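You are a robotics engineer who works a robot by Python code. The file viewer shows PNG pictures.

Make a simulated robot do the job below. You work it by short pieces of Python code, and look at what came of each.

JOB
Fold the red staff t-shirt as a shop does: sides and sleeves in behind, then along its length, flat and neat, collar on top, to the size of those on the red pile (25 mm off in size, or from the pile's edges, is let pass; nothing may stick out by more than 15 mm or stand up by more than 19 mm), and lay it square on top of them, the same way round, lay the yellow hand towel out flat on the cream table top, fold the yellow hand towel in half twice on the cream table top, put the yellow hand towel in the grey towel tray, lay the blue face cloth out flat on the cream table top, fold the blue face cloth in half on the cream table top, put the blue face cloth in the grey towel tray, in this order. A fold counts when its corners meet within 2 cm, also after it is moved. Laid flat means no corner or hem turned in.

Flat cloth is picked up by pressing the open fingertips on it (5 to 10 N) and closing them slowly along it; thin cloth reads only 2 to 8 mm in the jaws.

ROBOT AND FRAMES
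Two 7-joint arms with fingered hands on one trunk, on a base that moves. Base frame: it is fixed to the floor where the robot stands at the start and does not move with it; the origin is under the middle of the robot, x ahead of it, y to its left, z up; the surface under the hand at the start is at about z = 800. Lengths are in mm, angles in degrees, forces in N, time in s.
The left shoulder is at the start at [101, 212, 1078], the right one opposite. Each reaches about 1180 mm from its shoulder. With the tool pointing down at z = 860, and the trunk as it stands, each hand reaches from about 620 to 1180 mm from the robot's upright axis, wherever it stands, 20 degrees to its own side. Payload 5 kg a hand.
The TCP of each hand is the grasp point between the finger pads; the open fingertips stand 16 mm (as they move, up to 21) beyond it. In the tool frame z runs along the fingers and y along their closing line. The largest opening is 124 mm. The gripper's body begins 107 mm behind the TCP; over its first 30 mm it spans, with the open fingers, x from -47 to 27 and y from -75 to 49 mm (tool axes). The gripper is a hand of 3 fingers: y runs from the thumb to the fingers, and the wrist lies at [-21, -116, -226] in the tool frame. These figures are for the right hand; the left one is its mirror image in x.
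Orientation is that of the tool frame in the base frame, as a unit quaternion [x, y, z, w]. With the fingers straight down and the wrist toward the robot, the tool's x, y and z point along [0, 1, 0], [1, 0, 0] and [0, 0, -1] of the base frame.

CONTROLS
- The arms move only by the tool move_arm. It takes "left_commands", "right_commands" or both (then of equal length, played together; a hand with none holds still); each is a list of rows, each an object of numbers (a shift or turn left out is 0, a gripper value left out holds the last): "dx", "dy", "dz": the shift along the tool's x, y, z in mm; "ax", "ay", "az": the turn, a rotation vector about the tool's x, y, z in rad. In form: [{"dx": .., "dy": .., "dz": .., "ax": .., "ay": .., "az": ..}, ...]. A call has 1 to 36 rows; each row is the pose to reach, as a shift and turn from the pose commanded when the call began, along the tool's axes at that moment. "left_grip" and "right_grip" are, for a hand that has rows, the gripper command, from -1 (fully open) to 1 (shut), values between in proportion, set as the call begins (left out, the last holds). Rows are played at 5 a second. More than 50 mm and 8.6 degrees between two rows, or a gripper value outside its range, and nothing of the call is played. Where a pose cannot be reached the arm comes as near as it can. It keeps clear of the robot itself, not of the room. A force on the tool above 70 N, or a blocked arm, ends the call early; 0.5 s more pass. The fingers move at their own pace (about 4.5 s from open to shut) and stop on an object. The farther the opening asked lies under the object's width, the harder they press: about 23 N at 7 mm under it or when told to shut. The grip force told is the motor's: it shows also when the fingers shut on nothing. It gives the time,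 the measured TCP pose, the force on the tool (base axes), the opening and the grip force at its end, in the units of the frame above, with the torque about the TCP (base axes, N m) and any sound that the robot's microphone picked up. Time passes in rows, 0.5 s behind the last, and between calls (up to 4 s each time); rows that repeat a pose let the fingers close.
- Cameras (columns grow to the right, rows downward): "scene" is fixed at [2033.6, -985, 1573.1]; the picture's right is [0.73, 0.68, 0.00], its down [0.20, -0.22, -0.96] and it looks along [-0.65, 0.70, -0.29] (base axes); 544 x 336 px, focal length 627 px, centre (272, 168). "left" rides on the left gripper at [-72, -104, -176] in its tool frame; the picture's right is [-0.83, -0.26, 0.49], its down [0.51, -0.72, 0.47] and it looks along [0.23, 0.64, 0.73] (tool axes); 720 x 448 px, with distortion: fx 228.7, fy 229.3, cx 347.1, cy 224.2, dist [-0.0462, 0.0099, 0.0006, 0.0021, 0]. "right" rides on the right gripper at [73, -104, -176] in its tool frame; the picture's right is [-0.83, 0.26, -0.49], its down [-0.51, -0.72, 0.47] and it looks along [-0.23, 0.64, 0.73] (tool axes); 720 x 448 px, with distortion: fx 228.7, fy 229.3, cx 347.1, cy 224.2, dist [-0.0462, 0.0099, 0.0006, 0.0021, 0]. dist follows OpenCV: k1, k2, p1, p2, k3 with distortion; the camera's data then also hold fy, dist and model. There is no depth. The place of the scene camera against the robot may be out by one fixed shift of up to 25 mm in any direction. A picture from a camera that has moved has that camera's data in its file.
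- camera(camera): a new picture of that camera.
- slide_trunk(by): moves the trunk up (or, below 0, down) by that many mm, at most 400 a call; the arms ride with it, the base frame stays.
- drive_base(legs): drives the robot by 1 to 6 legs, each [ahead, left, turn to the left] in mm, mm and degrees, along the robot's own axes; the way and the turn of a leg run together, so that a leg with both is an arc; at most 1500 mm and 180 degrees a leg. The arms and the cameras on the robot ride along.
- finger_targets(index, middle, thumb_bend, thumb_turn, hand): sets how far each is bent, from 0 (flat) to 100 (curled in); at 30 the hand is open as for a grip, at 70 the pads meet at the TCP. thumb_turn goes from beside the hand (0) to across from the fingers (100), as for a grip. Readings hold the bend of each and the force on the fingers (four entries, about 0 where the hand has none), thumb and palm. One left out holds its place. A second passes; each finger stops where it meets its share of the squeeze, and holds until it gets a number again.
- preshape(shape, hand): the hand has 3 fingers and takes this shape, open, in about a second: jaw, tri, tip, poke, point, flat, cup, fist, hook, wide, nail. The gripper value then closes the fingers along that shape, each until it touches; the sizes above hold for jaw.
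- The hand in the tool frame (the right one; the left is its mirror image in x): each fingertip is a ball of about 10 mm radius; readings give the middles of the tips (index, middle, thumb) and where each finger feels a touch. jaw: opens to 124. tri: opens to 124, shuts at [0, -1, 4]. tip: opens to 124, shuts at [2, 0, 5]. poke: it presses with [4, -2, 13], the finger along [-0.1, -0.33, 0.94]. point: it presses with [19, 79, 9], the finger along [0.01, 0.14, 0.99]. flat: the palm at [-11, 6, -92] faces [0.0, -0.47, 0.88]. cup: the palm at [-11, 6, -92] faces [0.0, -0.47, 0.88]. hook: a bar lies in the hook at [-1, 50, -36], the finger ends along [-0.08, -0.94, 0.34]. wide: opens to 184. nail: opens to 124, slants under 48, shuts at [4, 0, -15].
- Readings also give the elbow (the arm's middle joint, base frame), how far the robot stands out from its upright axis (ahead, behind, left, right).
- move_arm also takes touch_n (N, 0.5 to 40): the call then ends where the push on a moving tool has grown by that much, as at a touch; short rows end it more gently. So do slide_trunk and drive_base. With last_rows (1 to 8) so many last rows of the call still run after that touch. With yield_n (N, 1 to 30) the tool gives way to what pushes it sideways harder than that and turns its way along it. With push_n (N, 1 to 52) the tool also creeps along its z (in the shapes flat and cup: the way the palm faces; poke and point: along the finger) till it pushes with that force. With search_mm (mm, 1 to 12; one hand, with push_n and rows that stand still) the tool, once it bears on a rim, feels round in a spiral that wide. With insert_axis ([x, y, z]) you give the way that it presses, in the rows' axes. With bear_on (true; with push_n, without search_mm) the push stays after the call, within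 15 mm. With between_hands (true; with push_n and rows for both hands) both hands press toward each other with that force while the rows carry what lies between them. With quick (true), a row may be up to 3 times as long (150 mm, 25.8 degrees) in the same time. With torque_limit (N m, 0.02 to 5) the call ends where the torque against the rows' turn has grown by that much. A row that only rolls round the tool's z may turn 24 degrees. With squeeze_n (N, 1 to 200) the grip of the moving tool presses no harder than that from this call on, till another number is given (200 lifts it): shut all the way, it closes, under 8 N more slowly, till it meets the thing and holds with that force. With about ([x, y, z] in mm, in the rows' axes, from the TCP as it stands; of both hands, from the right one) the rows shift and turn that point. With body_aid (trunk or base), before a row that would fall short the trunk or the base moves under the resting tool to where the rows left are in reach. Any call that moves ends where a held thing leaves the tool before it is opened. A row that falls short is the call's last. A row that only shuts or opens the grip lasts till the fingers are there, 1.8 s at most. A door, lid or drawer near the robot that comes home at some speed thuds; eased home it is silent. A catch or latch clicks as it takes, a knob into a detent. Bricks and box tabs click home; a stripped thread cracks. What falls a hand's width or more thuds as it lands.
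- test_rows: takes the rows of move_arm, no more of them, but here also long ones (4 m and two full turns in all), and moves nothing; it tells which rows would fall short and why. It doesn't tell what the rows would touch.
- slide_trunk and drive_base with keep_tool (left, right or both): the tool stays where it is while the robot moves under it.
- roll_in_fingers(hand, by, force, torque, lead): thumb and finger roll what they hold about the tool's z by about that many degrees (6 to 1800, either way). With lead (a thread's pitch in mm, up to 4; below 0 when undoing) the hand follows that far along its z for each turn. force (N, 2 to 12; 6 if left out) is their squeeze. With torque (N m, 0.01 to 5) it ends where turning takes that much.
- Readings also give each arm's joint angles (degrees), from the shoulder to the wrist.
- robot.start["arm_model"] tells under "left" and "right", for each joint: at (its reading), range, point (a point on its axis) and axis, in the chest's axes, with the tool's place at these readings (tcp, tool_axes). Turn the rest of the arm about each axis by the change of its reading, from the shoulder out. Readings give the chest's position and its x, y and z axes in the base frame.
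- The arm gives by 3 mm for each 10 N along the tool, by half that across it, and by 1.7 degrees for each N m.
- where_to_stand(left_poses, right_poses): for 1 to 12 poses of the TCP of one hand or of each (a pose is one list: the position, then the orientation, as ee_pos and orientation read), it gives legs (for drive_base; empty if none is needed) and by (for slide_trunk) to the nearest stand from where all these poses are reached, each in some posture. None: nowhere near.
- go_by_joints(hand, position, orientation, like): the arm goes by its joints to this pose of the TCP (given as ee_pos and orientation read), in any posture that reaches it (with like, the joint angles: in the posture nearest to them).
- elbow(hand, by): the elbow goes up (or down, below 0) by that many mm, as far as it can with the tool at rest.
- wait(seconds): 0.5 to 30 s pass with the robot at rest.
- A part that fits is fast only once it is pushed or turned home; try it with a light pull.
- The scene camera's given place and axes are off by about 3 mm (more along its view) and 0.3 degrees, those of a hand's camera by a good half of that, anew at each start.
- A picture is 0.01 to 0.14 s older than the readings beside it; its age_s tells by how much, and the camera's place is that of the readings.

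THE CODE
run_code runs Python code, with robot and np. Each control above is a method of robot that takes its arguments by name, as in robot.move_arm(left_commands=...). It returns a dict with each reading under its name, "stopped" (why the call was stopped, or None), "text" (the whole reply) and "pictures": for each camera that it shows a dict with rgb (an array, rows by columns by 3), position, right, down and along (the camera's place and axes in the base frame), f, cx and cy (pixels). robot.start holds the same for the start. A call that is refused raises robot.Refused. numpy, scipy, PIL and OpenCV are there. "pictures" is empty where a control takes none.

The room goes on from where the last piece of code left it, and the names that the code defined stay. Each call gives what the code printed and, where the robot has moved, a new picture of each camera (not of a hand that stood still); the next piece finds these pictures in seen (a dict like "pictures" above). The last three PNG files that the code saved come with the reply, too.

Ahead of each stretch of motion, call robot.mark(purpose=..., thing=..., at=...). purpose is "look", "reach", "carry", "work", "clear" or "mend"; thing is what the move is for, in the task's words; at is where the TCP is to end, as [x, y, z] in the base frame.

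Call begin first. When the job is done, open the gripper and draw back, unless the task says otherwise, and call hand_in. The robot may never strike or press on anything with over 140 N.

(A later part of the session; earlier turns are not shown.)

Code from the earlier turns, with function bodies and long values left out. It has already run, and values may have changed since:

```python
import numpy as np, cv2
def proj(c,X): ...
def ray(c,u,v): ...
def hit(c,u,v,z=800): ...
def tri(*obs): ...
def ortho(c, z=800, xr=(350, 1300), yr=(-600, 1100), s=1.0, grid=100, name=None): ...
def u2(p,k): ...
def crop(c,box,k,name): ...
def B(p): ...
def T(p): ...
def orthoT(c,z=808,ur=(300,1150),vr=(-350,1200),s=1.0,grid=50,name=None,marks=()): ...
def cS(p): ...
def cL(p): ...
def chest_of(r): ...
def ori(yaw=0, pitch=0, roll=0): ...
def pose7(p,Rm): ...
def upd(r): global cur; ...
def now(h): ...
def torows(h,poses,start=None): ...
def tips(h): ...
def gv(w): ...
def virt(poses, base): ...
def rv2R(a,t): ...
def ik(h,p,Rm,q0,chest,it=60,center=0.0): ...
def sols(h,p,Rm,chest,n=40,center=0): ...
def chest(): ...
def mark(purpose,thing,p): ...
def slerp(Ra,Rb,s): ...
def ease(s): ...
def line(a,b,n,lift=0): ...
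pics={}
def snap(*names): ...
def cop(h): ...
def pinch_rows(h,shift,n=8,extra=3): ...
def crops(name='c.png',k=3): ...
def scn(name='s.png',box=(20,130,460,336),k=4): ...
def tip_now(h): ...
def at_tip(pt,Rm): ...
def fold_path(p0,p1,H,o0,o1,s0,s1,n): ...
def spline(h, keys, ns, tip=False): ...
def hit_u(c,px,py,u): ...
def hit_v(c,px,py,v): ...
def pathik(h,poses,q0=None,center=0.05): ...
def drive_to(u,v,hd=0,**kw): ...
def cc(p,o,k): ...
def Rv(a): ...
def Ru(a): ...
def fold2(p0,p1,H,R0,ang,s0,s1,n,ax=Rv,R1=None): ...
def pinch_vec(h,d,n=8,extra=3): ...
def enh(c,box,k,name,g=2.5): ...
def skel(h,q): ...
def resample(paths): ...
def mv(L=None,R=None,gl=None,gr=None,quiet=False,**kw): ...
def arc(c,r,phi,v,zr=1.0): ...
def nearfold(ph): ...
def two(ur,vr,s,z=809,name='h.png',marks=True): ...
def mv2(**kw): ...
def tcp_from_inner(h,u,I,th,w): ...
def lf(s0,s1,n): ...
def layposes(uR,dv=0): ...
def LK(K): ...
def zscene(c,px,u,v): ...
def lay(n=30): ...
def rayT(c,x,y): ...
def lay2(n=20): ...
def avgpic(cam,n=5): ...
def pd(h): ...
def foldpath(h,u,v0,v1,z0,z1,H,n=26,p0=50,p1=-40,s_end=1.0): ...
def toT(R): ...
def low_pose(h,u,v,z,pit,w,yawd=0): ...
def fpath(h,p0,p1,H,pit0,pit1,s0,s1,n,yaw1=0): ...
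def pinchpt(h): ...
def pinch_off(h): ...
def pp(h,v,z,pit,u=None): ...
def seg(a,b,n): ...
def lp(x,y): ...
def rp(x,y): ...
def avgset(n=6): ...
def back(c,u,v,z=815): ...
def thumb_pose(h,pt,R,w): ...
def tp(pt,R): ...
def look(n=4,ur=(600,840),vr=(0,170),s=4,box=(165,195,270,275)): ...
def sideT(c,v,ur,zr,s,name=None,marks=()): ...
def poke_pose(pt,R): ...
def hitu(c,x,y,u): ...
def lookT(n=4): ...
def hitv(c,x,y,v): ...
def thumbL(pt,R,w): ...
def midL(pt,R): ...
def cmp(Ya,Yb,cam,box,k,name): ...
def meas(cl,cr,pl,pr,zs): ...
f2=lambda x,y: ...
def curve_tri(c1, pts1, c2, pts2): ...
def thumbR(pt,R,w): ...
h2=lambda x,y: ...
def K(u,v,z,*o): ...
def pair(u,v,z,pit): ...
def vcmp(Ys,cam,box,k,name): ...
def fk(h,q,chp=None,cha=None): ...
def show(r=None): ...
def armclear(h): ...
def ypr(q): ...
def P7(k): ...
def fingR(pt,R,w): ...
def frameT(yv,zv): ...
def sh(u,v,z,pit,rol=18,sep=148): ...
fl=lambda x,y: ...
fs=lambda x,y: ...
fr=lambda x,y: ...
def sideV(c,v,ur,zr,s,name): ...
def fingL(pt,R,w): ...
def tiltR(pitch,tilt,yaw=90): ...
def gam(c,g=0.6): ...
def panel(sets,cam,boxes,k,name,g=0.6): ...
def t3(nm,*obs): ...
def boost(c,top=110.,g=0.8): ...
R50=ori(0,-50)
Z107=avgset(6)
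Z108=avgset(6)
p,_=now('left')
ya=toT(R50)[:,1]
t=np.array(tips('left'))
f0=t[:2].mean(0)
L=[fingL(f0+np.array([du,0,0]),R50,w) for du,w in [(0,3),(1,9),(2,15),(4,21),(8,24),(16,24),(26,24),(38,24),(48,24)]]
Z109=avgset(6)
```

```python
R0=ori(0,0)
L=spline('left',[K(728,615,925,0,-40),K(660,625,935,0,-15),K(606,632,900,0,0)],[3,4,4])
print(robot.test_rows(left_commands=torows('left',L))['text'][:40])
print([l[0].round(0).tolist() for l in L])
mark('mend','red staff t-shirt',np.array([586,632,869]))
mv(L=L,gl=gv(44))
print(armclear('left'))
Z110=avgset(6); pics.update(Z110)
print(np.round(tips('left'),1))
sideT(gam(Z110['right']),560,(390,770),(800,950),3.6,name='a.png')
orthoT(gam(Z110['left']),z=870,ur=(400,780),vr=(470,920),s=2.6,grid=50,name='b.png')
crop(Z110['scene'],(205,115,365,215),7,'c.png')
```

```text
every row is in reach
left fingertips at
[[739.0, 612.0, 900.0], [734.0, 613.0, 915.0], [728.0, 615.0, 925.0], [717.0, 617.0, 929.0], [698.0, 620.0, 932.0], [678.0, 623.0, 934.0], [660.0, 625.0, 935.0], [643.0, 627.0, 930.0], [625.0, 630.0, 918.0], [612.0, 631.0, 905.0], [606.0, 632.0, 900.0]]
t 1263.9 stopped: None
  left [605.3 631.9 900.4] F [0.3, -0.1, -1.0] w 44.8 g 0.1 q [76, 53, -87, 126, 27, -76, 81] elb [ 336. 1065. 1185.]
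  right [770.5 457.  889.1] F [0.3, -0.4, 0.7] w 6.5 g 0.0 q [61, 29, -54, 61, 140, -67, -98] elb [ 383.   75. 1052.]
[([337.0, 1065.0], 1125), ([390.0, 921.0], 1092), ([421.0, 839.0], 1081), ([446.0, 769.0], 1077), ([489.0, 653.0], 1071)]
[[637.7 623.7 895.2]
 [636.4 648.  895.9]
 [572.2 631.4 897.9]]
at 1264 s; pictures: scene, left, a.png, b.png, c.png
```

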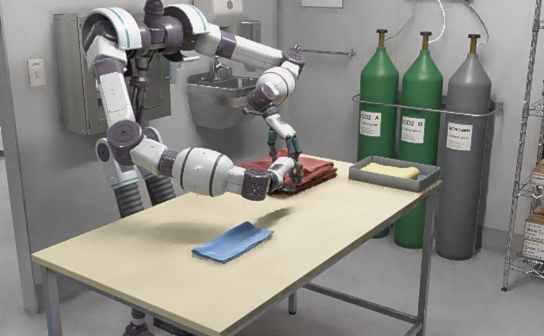

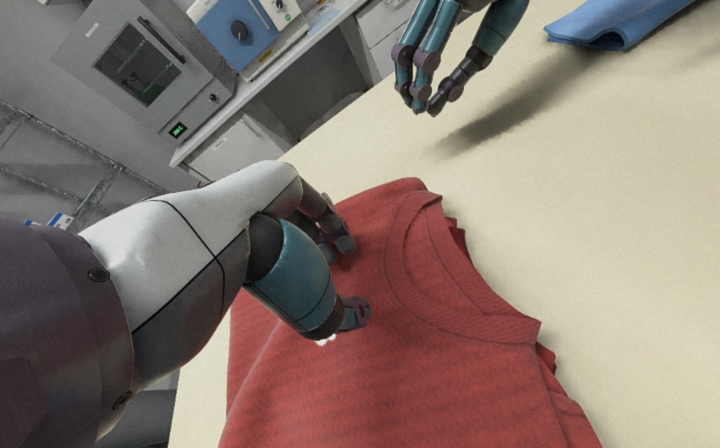

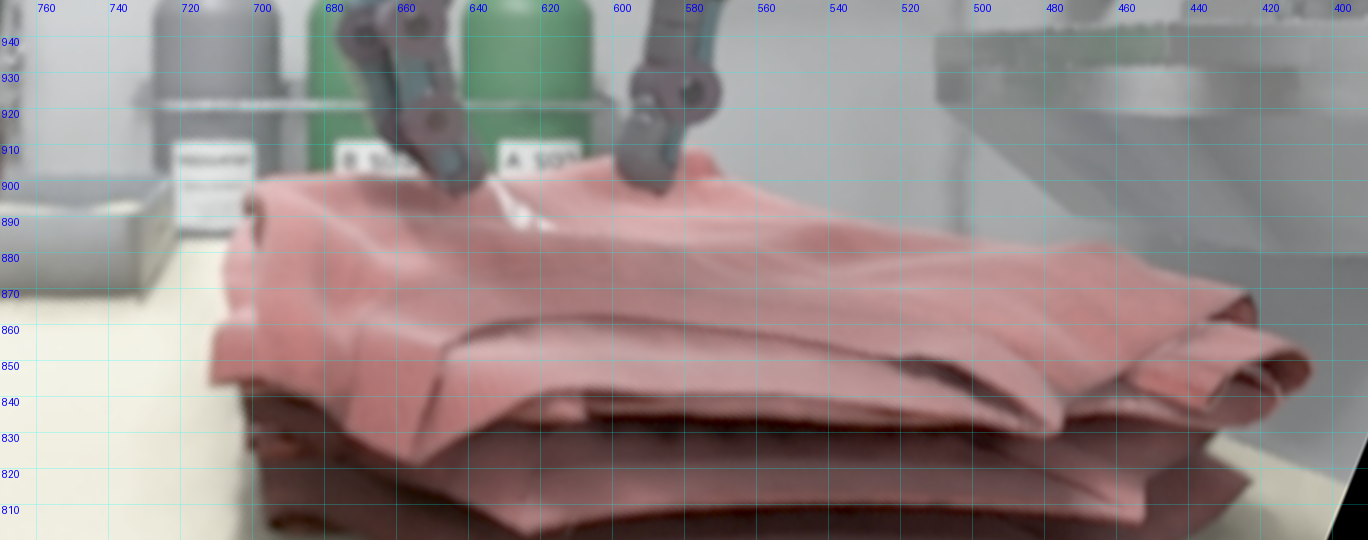

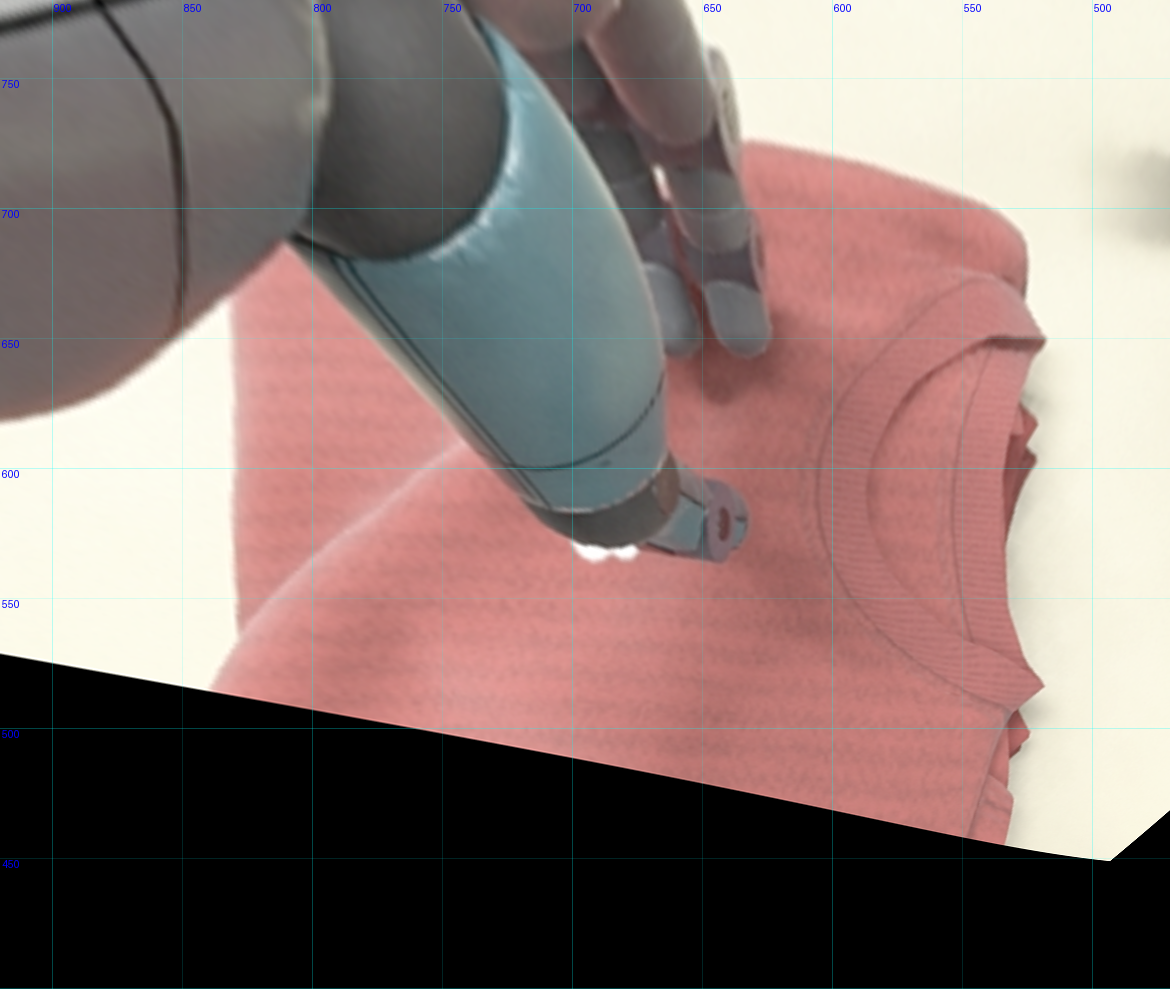

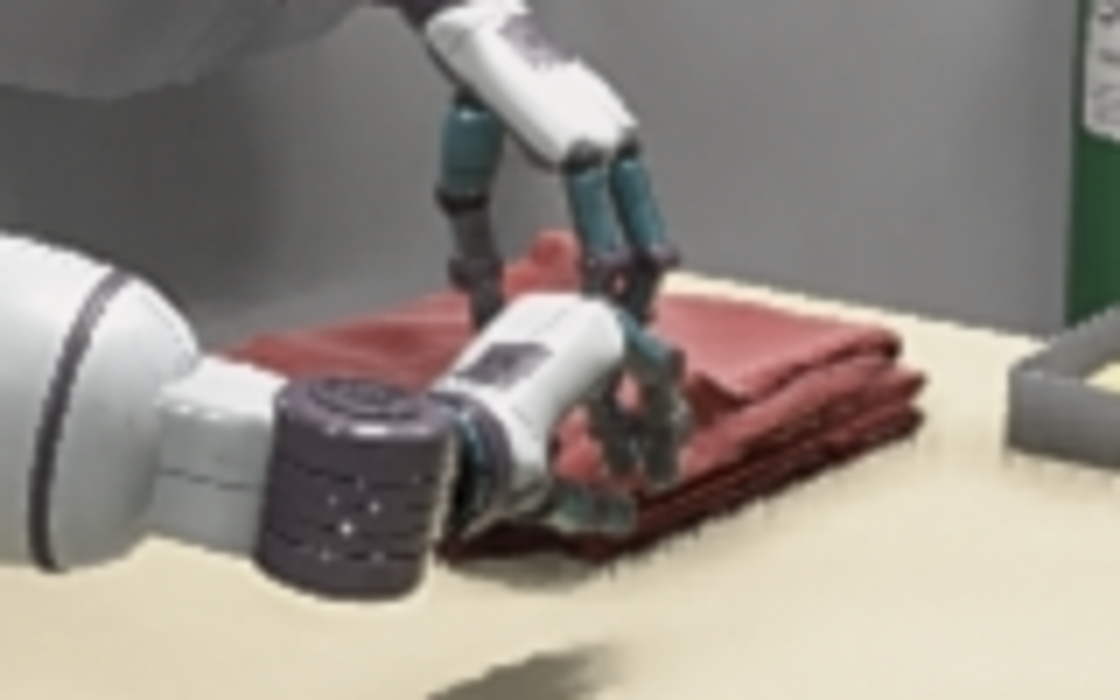

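```python
p,_=now('left')
L=seg((p,R0),np.array([606,634,869.]),6)
mv(L=L,touch_n=1.5)
p,_=now('left')
L=seg((p,R0),p+np.array([-18,0,0]),5)
mv(L=L,touch_n=4)
Z111=avgset(6); pics.update(Z111)
print(np.round(tips('left'),1))
sideT(gam(Z111['right']),560,(390,770),(800,950),3.6,name='a.png')
orthoT(gam(Z111['left']),z=870,ur=(400,780),vr=(470,920),s=2.6,grid=50,name='b.png')
crop(Z111['scene'],(205,115,365,215),7,'c.png')
```

```text
t 1266.0 stopped: stopped in row 6 (left hand): the force on the tool changed by as much as was asked; the commanded pose now lies on the row's line, as far along as the tool got
  left [606.3 633.1 871.8] F [-0.1, -0.1, 0.3] w 44.3 g 0.1 q [75, 52, -88, 124, 25, -74, 81] elb [ 335. 1062. 1176.]
  right [770.4 456.9 888.8] F [0.1, -0.1, 0.8] w 6.5 g 0.0 q [61, 29, -54, 60, 140, -67, -98] elb [ 383.   75. 1052.]
!! stopped in row 6 (left hand): the force on the tool changed by as much as was asked; the commanded pose now lies on the row's line, as far along as the tool got []
t 1267.3 stopped: None
  left [588.7 633.2 872.3] F [0.3, -0.3, -0.8] w 45.6 g 0.1 q [74, 53, -88, 126, 24, -75, 82] elb [ 328. 1065. 1173.]
  right [770.5 456.9 889. ] F [0.2, -0.1, 0.6] w 6.5 g 0.0 q [61, 29, -54, 60, 140, -67, -98] elb [ 383.   75. 1052.]
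[[620.1 624.4 867.2]
 [620.4 648.7 866.4]
 [555.6 632.6 869.9]]
at 1268 s; pictures: scene, left, a.png, b.png, c.png
```

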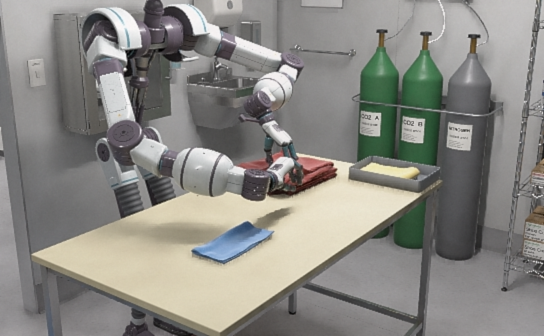

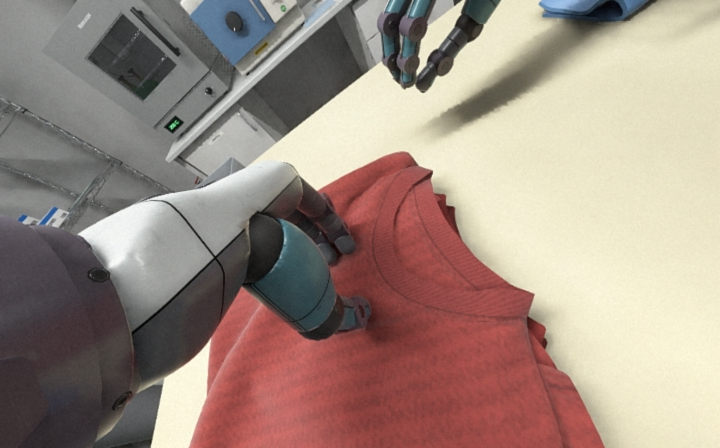

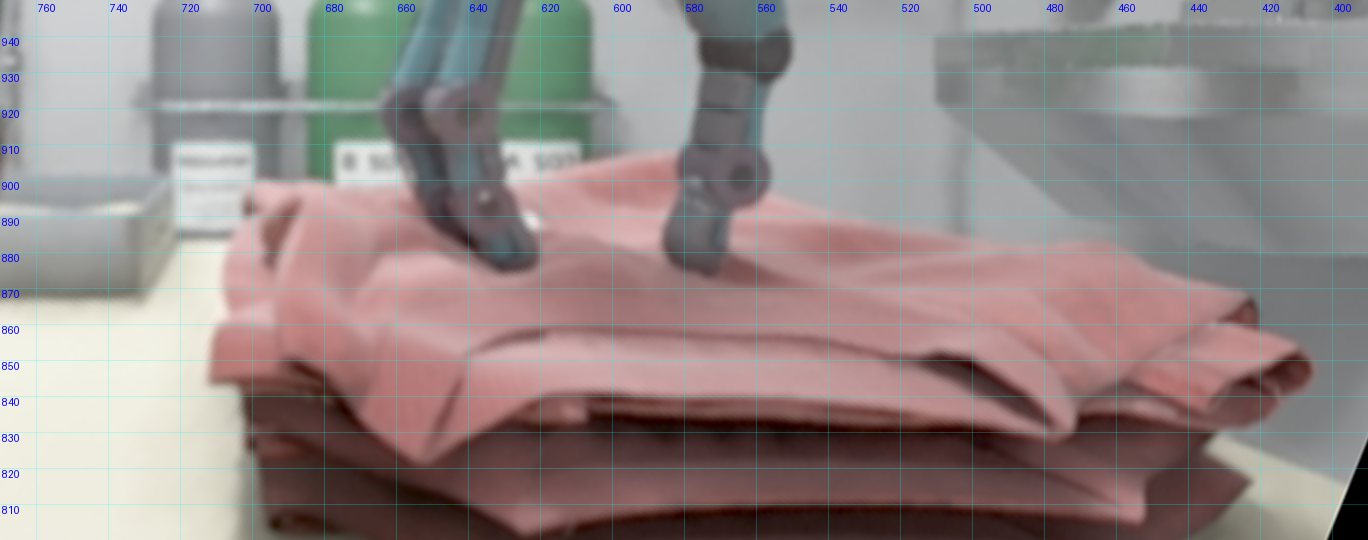

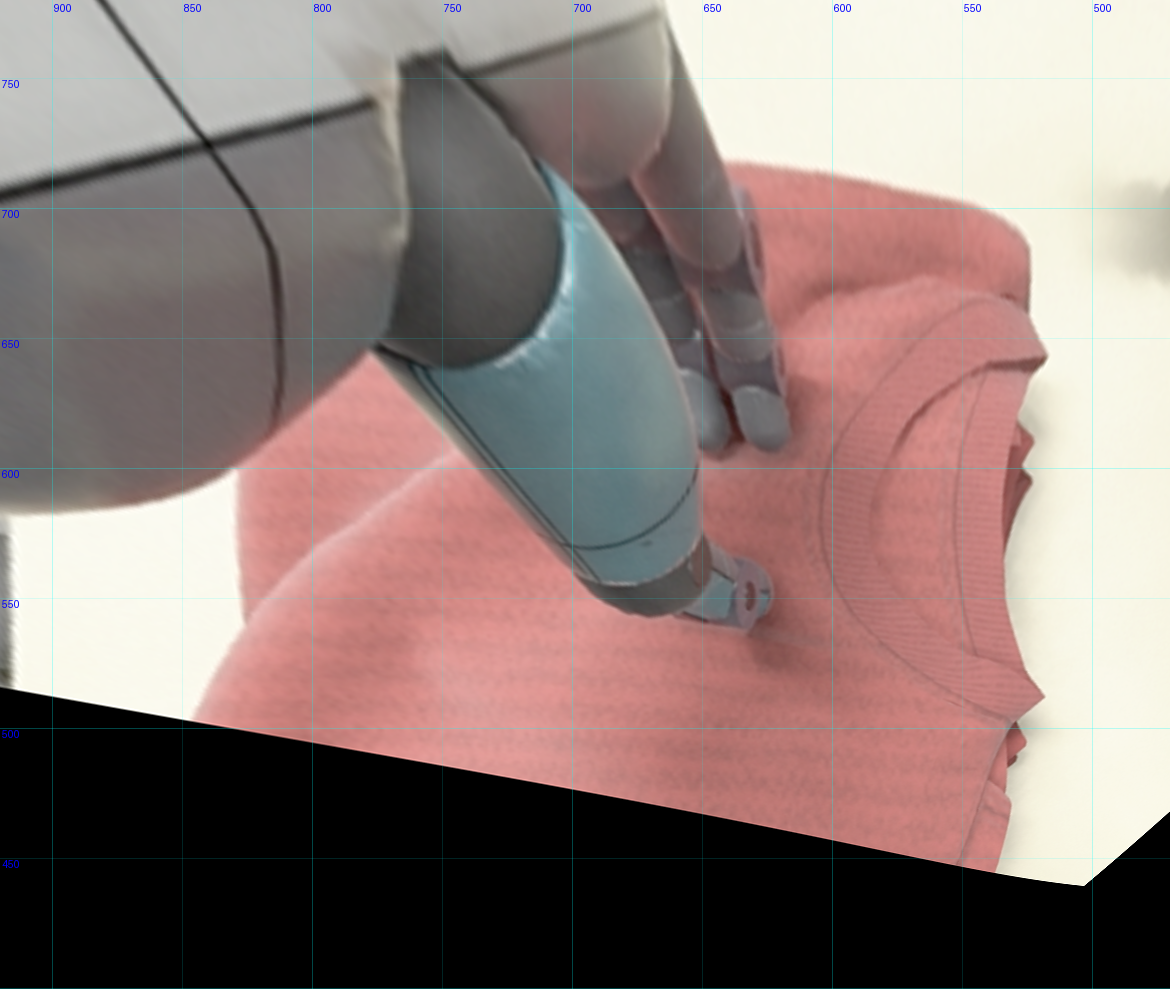

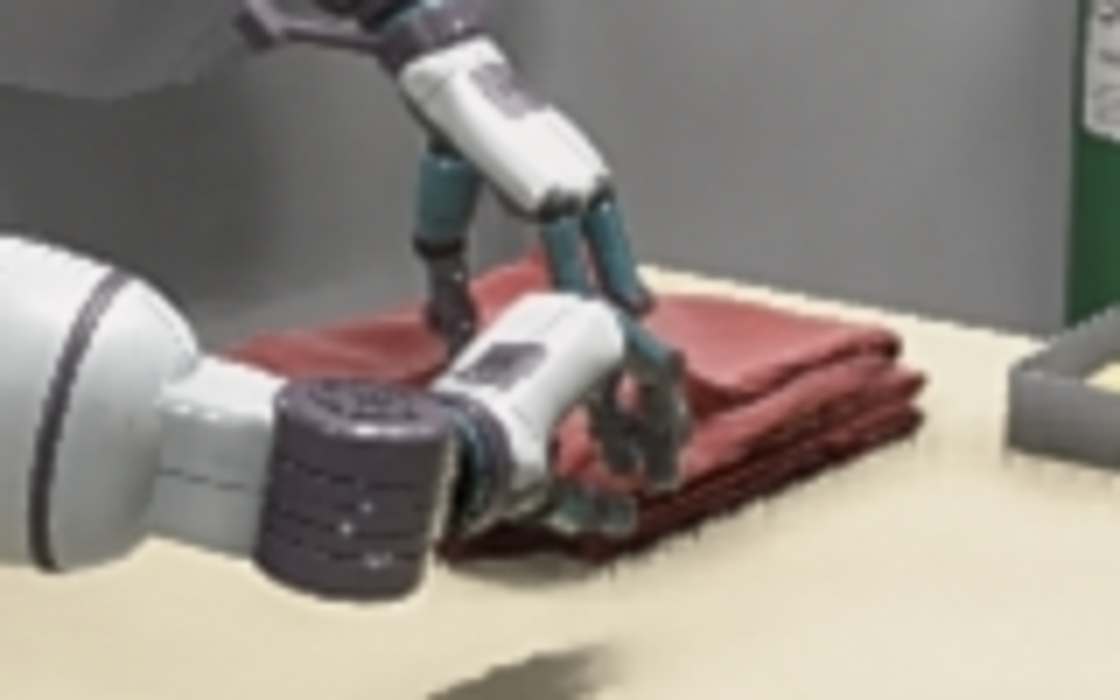

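```python
L=spline('left',[K(592,640,912,0,0),K(630,730,920,0,0),K(652,792,890,0,0)],[3,4,4])
assert robot.test_rows(left_commands=torows('left',L))['text'].startswith('every')
mark('mend','red staff t-shirt',np.array([652,815,868]))
mv(L=L)
print(armclear('left'))
Z112=avgset(6); pics.update(Z112)
p,_=now('left')
mv(L=seg((p,R0),np.array([652,794,864.]),6),touch_n=1.6)
Z113=avgset(6); pics.update(Z113)
print(np.round(tips('left'),1))
sideT(gam(Z113['right']),560,(390,770),(800,950),3.6,name='a.png')
orthoT(gam(Z112['left']),z=870,ur=(400,780),vr=(470,920),s=2.6,grid=50,name='b.png')
crop(Z113['scene'],(205,115,365,215),7,'c.png')
```

```text
t 1270.4 stopped: None
  left [652.6 791.7 889.8] F [0.5, 0.0, -1.1] w 45.6 g 0.0 q [78, 67, -86, 118, 35, -57, 67] elb [ 254. 1132. 1237.]
  right [770.6 456.9 889.5] F [0.0, -0.2, 1.3] w 6.5 g 0.0 q [61, 29, -54, 61, 140, -67, -98] elb [ 383.   75. 1052.]
[([254.0, 1132.0], 1177), ([353.0, 1020.0], 1123), ([410.0, 957.0], 1099), ([458.0, 903.0], 1085), ([538.0, 814.0], 1061)]
t 1272.3 stopped: stopped in row 6 (left hand): the force on the tool changed by as much as was asked; the commanded pose now lies on the row's line, as far along as the tool got
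  left [651.7 793.5 867.8] F [0.0, -0.1, 0.9] w 43.5 g 0.0 q [76, 66, -87, 116, 32, -55, 68] elb [ 255. 1129. 1228.]
  right [770.3 457.1 888.9] F [0.3, -0.4, 0.7] w 6.5 g 0.0 q [61, 29, -54, 61, 140, -67, -98] elb [ 382.   75. 1051.]
!! stopped in row 6 (left hand): the force on the tool changed by as much as was asked; the commanded pose now lies on the row's line, as far along as the tool got []
[[682.9 784.4 862.7]
 [683.1 809.6 862.7]
 [618.6 793.2 865.4]]
at 1273 s; pictures: scene, left, a.png, b.png, c.png
```

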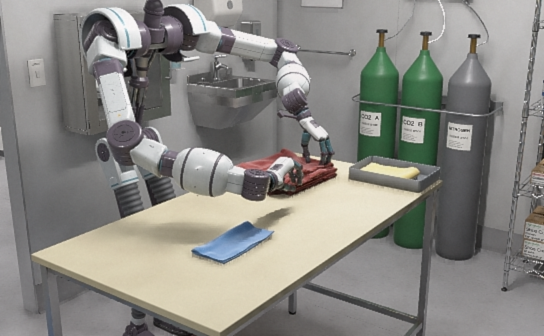

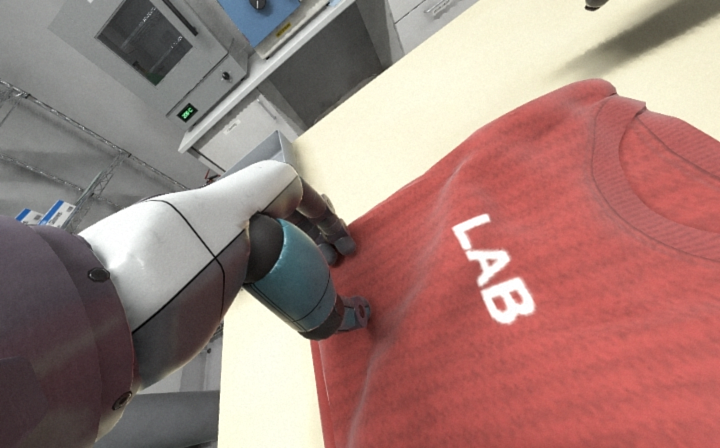

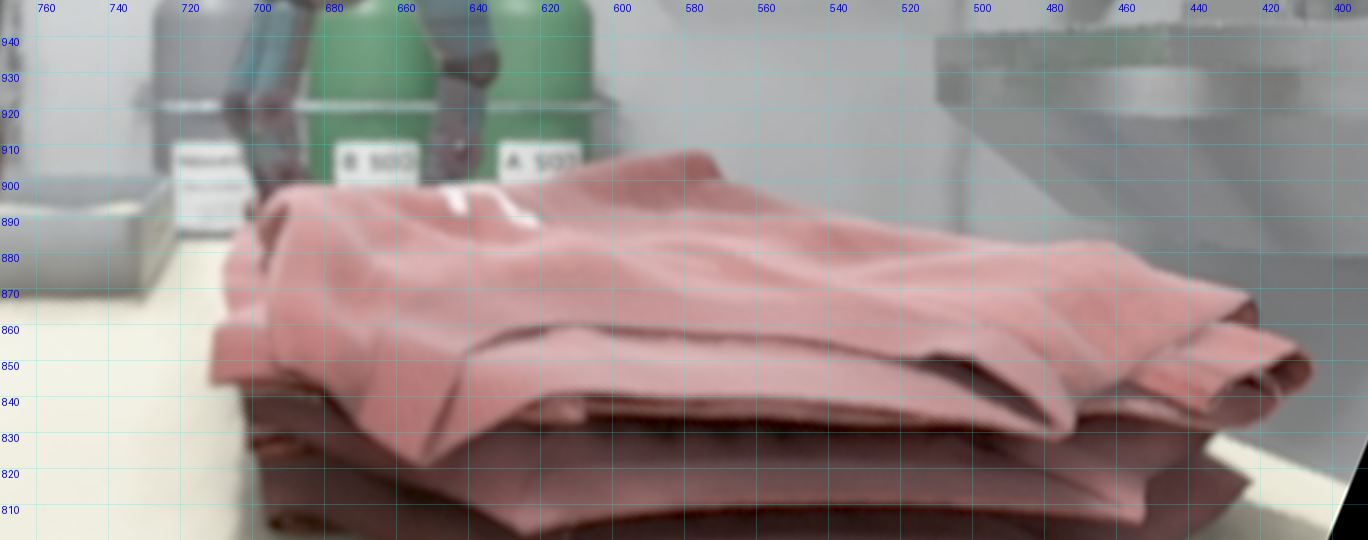

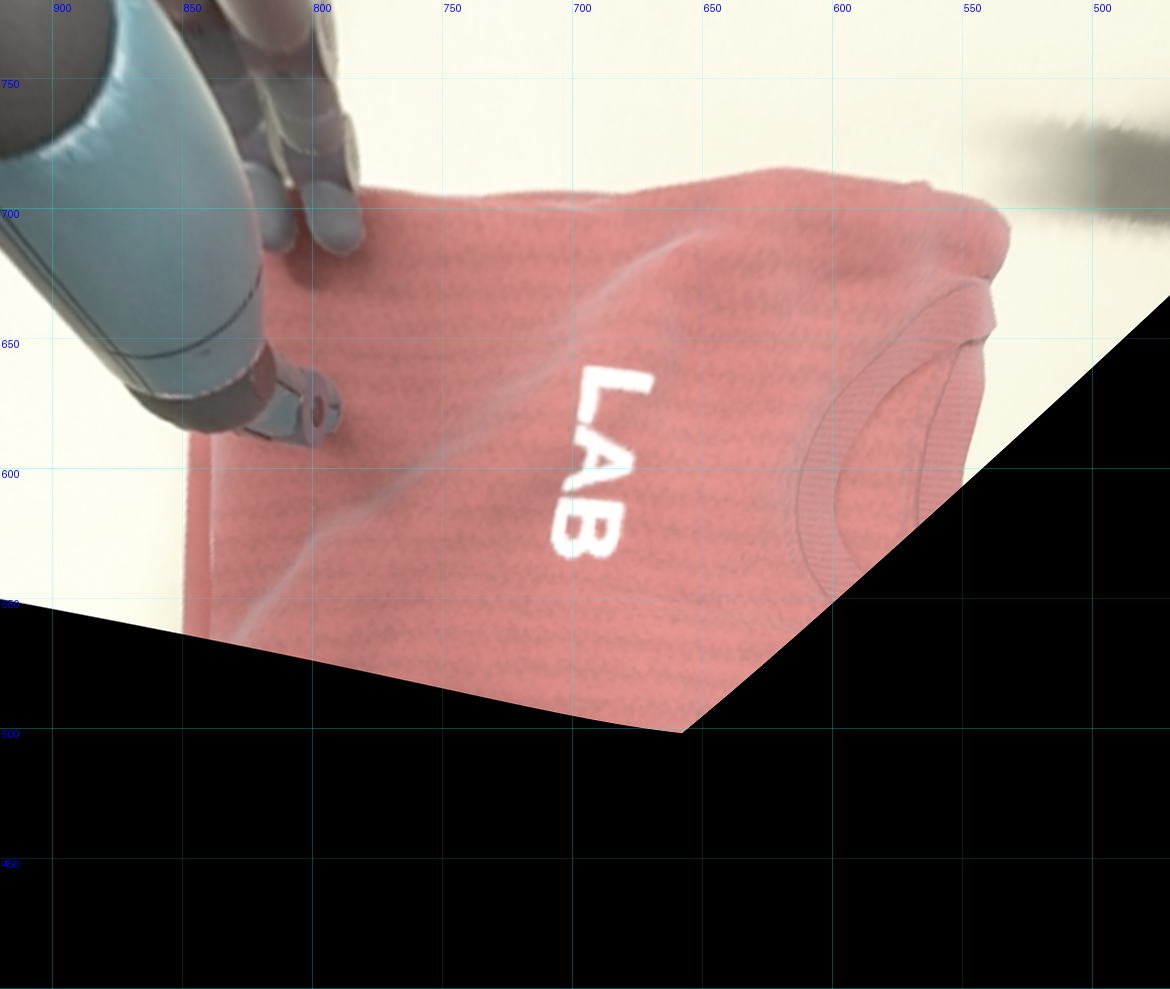

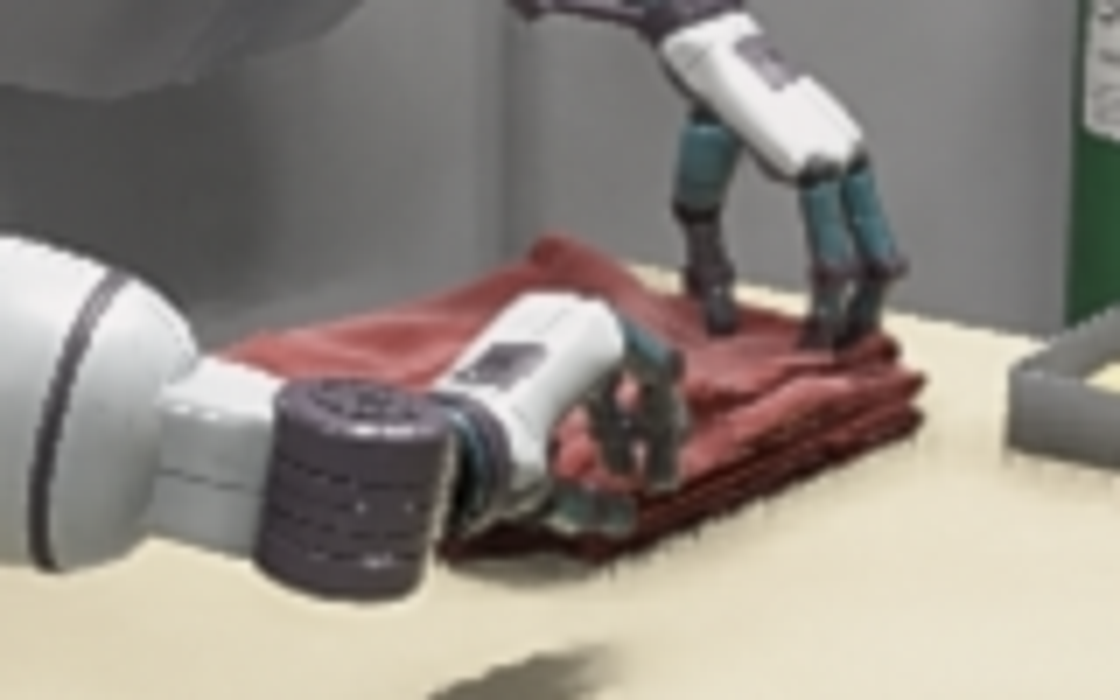

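```python
p,_=now('left')
L=seg((p,R0),p+np.array([0,22,0.5]),6)
mv(L=L,touch_n=4)
Z114=avgset(6); pics.update(Z114)
print(np.round(tips('left'),1))
sideT(gam(Z114['right']),560,(390,770),(800,950),3.6,name='a.png')
orthoT(gam(Z114['left']),z=865,ur=(400,780),vr=(470,920),s=2.6,grid=50,name='b.png')
crop(Z114['scene'],(205,115,365,215),7,'c.png')
```

```text
t 1274.3 stopped: None
  left [651.  815.7 868.1] F [0.5, -1.4, 0.4] w 41.6 g 0.0 q [75, 68, -86, 116, 33, -53, 67] elb [ 241. 1137. 1234.]
  right [770.3 456.9 889. ] F [0.2, -0.3, 0.8] w 6.5 g 0.0 q [61, 29, -54, 61, 140, -67, -98] elb [ 382.   75. 1051.]
[[682.  807.5 863.4]
 [682.3 832.  863.1]
 [618.2 815.5 864.1]]
at 1274 s; pictures: scene, left, a.png, b.png, c.png
```

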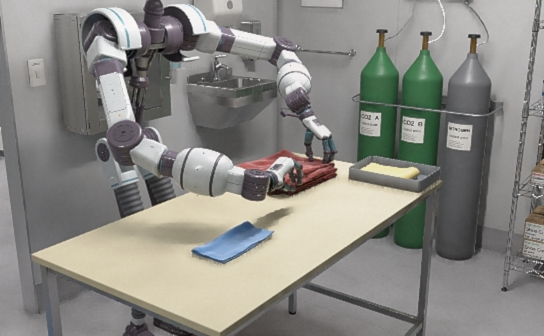

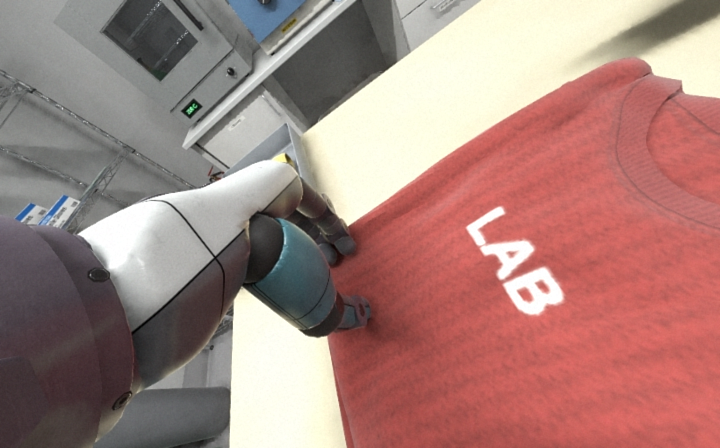

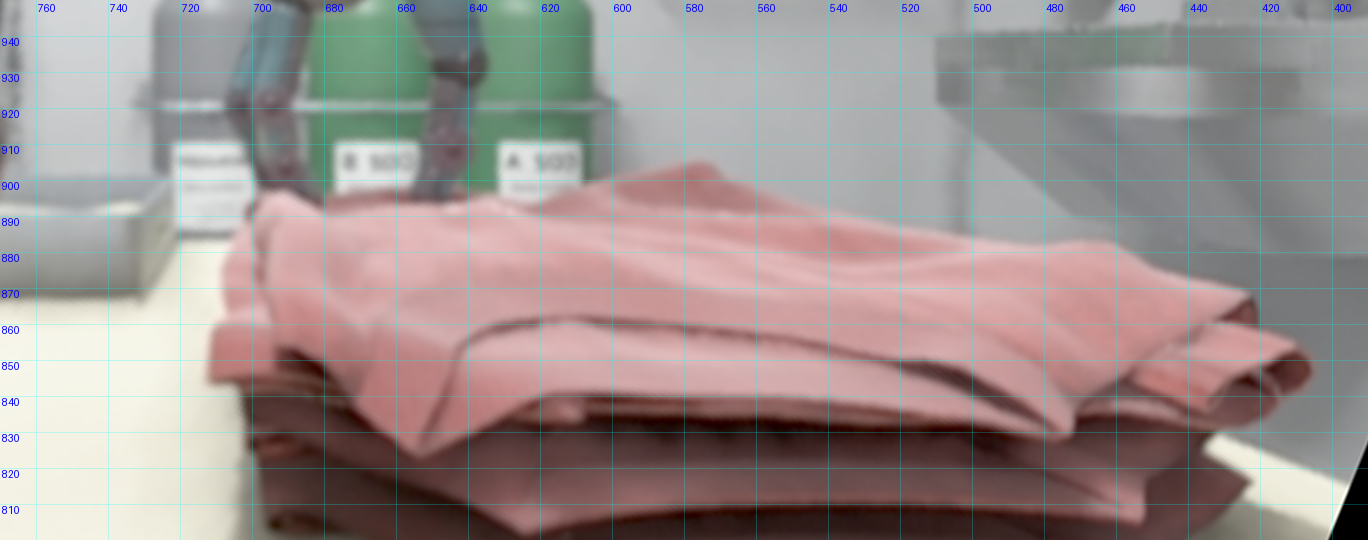

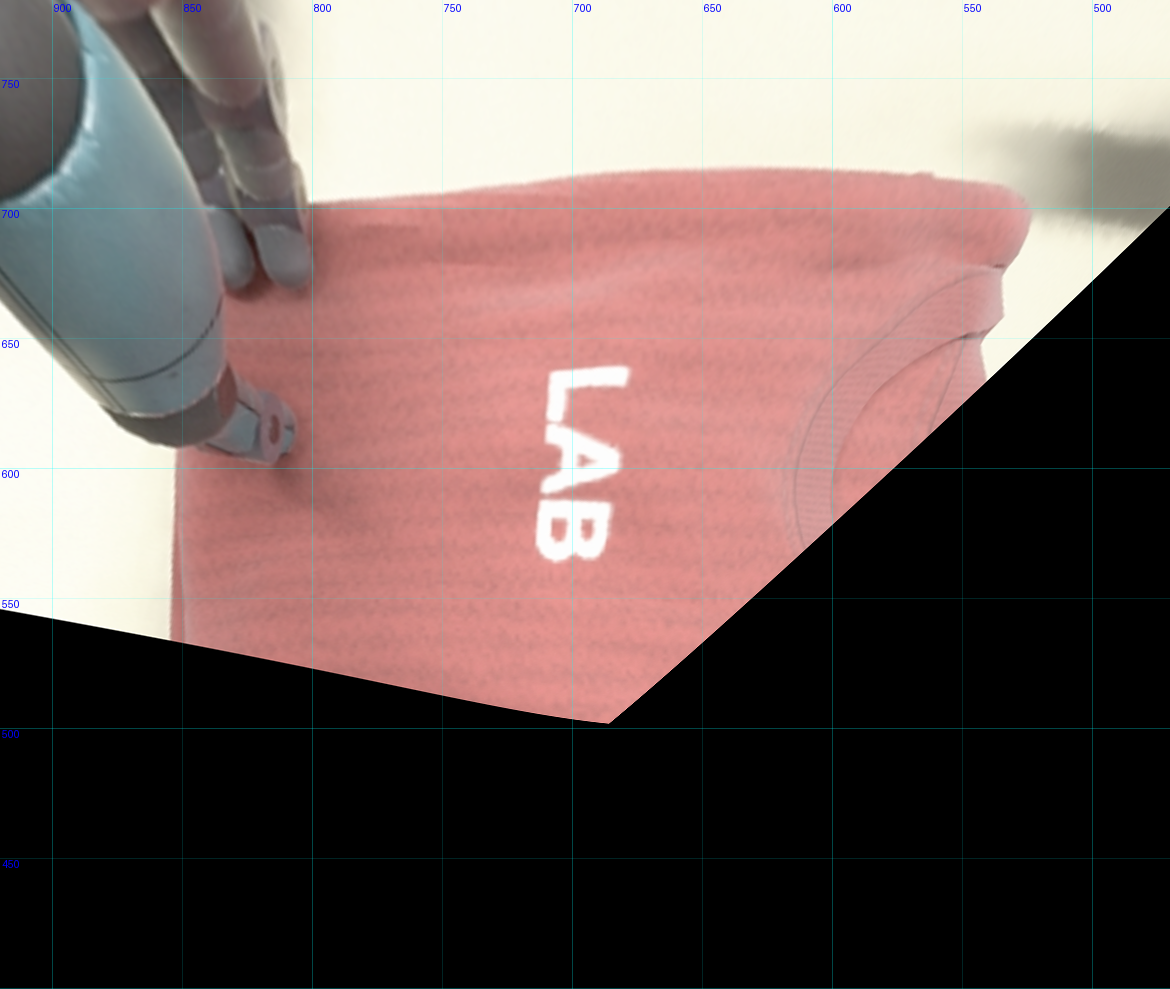

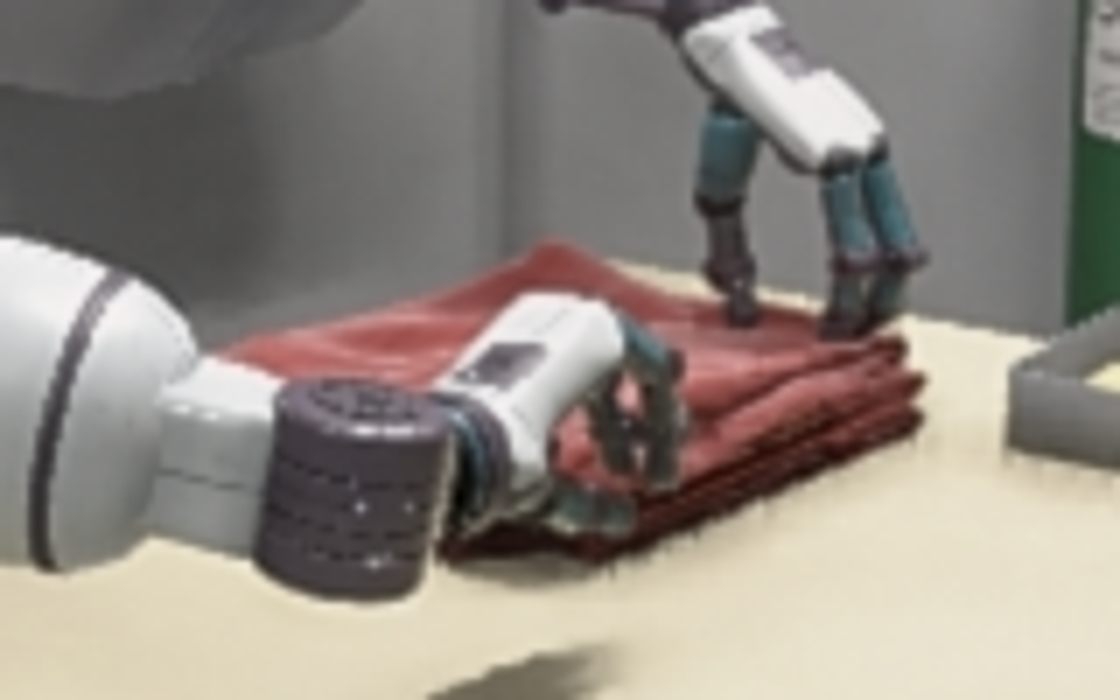

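```python
L=spline('left',[K(651,814,900,0,0),K(655,730,918,0,0),K(664,634,912,0,0)],[3,3,4])
assert robot.test_rows(left_commands=torows('left',L))['text'].startswith('every')
mark('mend','red staff t-shirt',np.array([664,634,868]))
mv(L=L)
Z115=avgset(6); pics.update(Z115)
print(np.round(tips('left'),1))
sideT(gam(Z115['right']),620,(390,770),(800,950),3.6,name='a.png')
orthoT(gam(Z115['left']),z=865,ur=(400,780),vr=(470,920),s=2.6,grid=50,name='b.png')
crop(Z115['scene'],(205,115,365,215),7,'c.png')
```

```text
t 1277.0 stopped: None
  left [664.9 634.4 913. ] F [0.8, -0.4, -1.2] w 44.8 g 0.0 q [79, 50, -85, 118, 32, -73, 76] elb [ 357. 1051. 1195.]
  right [770.9 456.9 889.7] F [0.1, -0.4, 0.6] w 6.5 g 0.0 q [61, 29, -54, 60, 140, -67, -99] elb [ 383.   76. 1053.]
[[696.8 627.1 908.7]
 [696.3 650.7 907.9]
 [631.4 634.3 910.2]]
at 1277 s; pictures: scene, left, a.png, b.png, c.png
```

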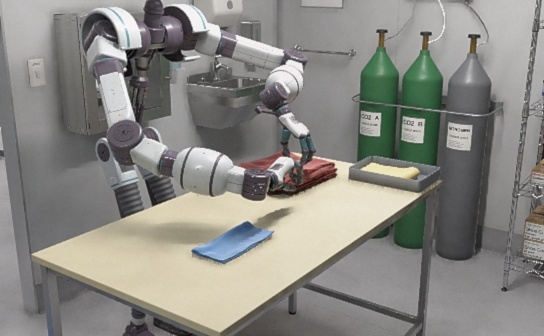

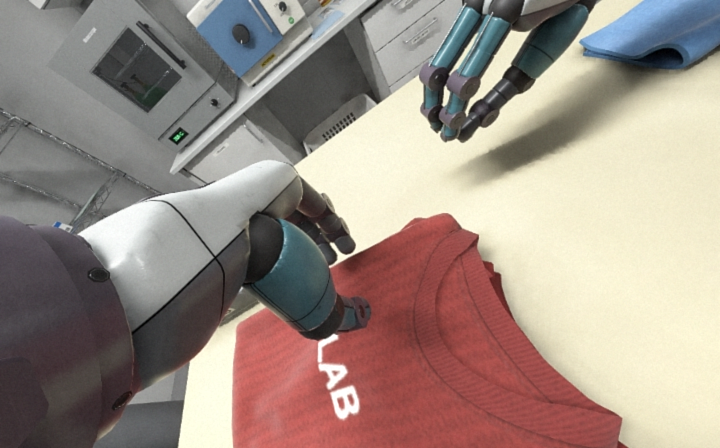

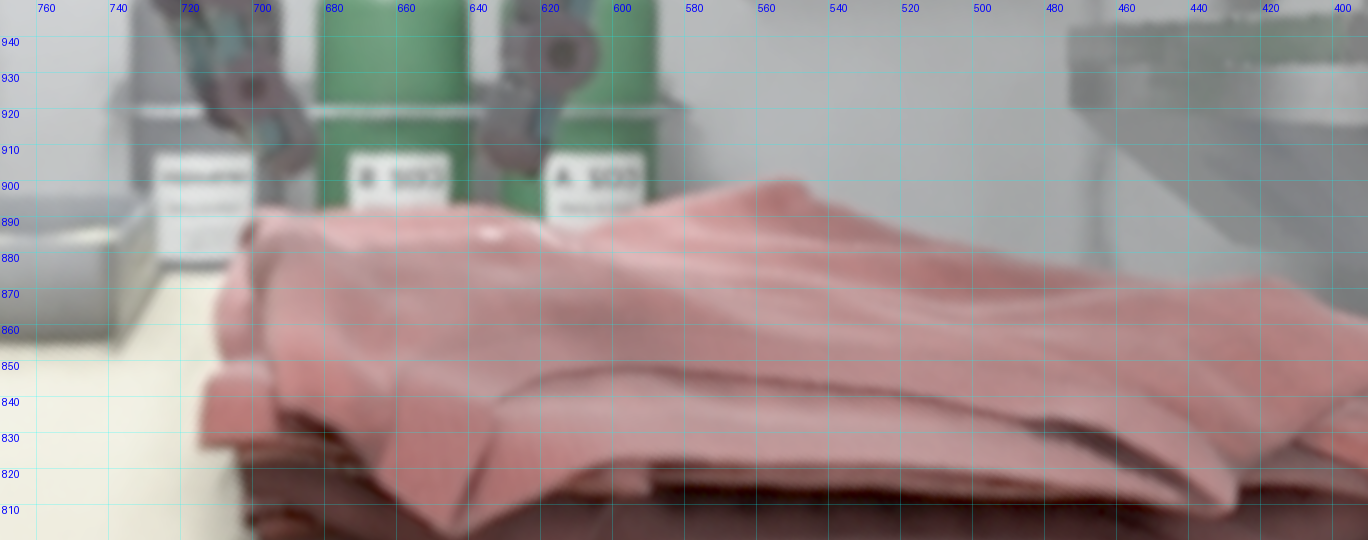

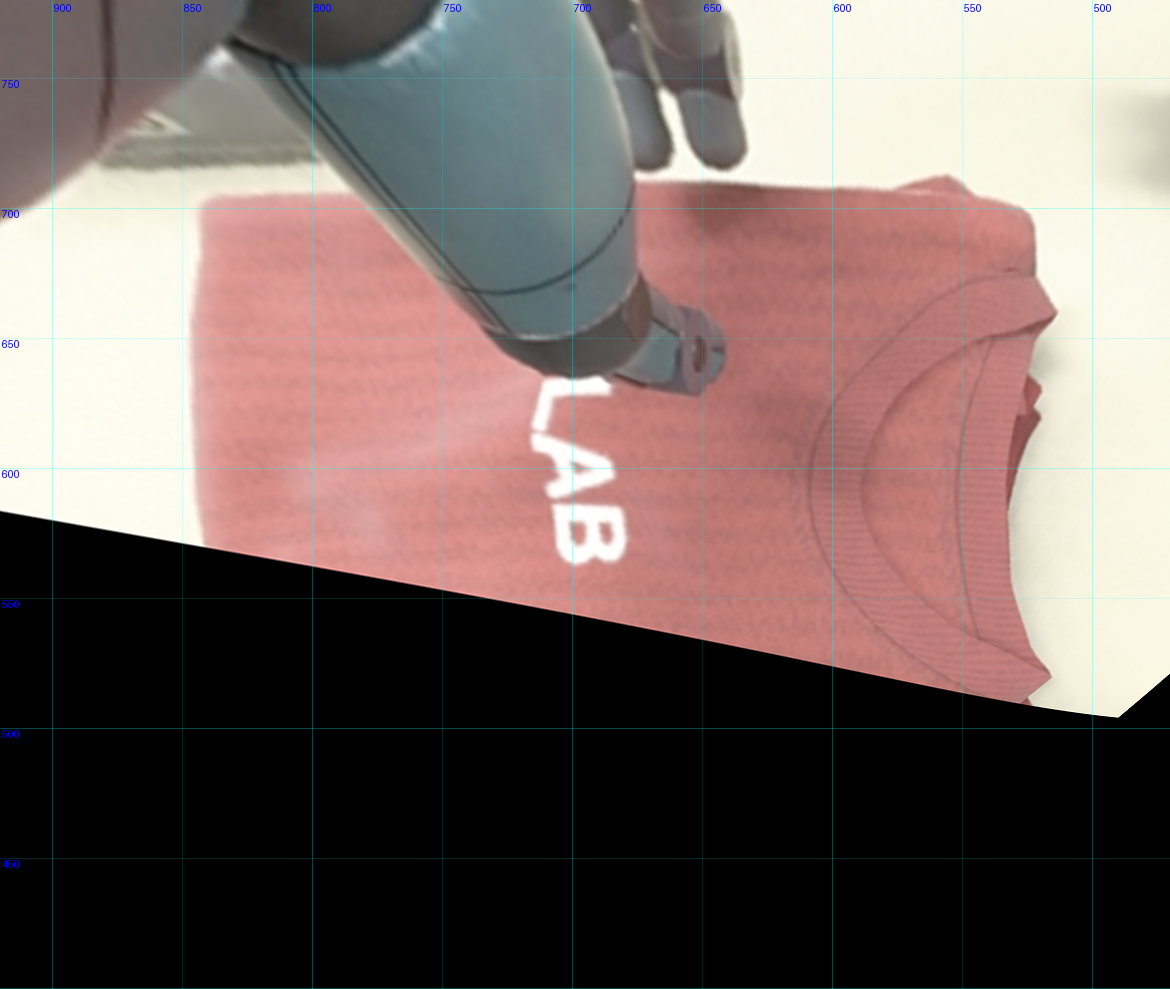

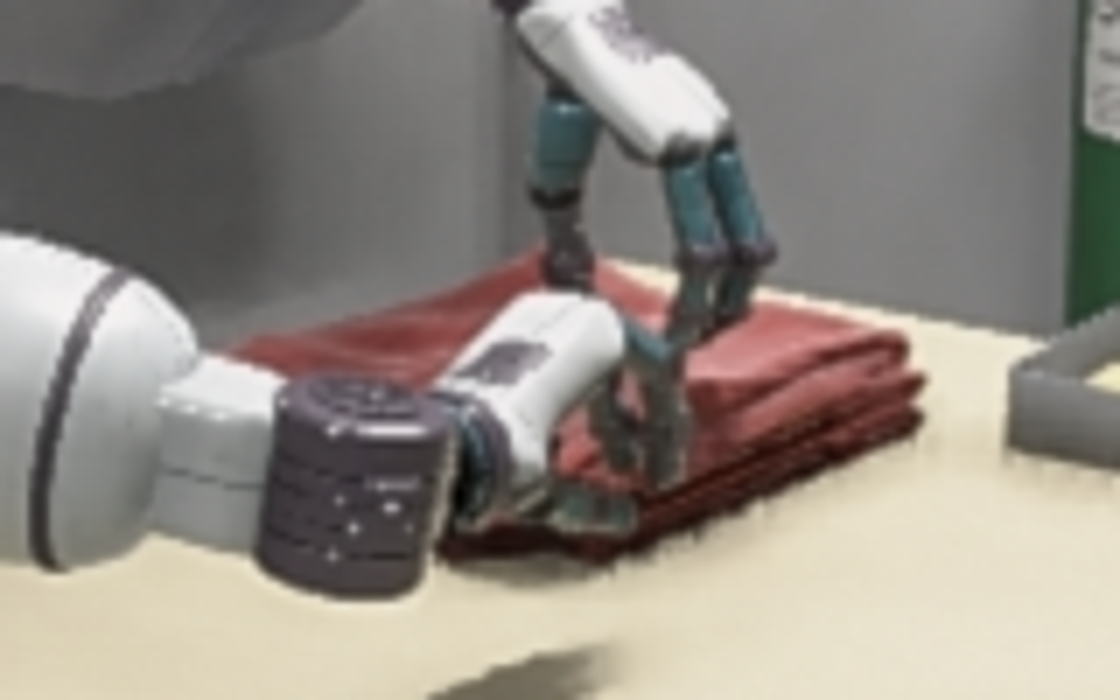

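```python
p,_=now('left')
L=[(np.array([u,630,z]),R0) for u,z in [(660,903),(657,895),(657,887),(658,880),(659,874),(660,869),(660,865),(660,862)]]
mv(L=L,touch_n=3)
Z116=avgset(6); pics.update(Z116)
print(np.round(tips('left'),1))
sideT(gam(Z116['right']),620,(390,770),(800,950),3.6,name='a.png')
orthoT(gam(Z116['left']),z=865,ur=(400,780),vr=(470,920),s=2.6,grid=50,name='b.png')
```

```text
t 1279.8 stopped: stopped in row 8 (left hand): the force on the tool changed by as much as was asked; the commanded pose now lies on the row's line, as far along as the tool got
  left [659.5 630.3 867.4] F [-0.6, 0.1, 1.0] w 44.8 g 0.1 q [76, 49, -87, 116, 28, -70, 78] elb [ 355. 1045. 1173.]
  right [770.5 457.1 888.8] F [-0.2, -0.3, 0.6] w 6.5 g 0.0 q [61, 29, -54, 60, 140, -67, -99] elb [ 383.   76. 1052.]
!! stopped in row 8 (left hand): the force on the tool changed by as much as was asked; the commanded pose now lies on the row's line, as far along as the tool got []
[[691.3 621.  862.8]
 [691.  646.4 862.3]
 [626.4 630.7 863.3]]
at 1280 s; pictures: scene, left, a.png, b.png
```

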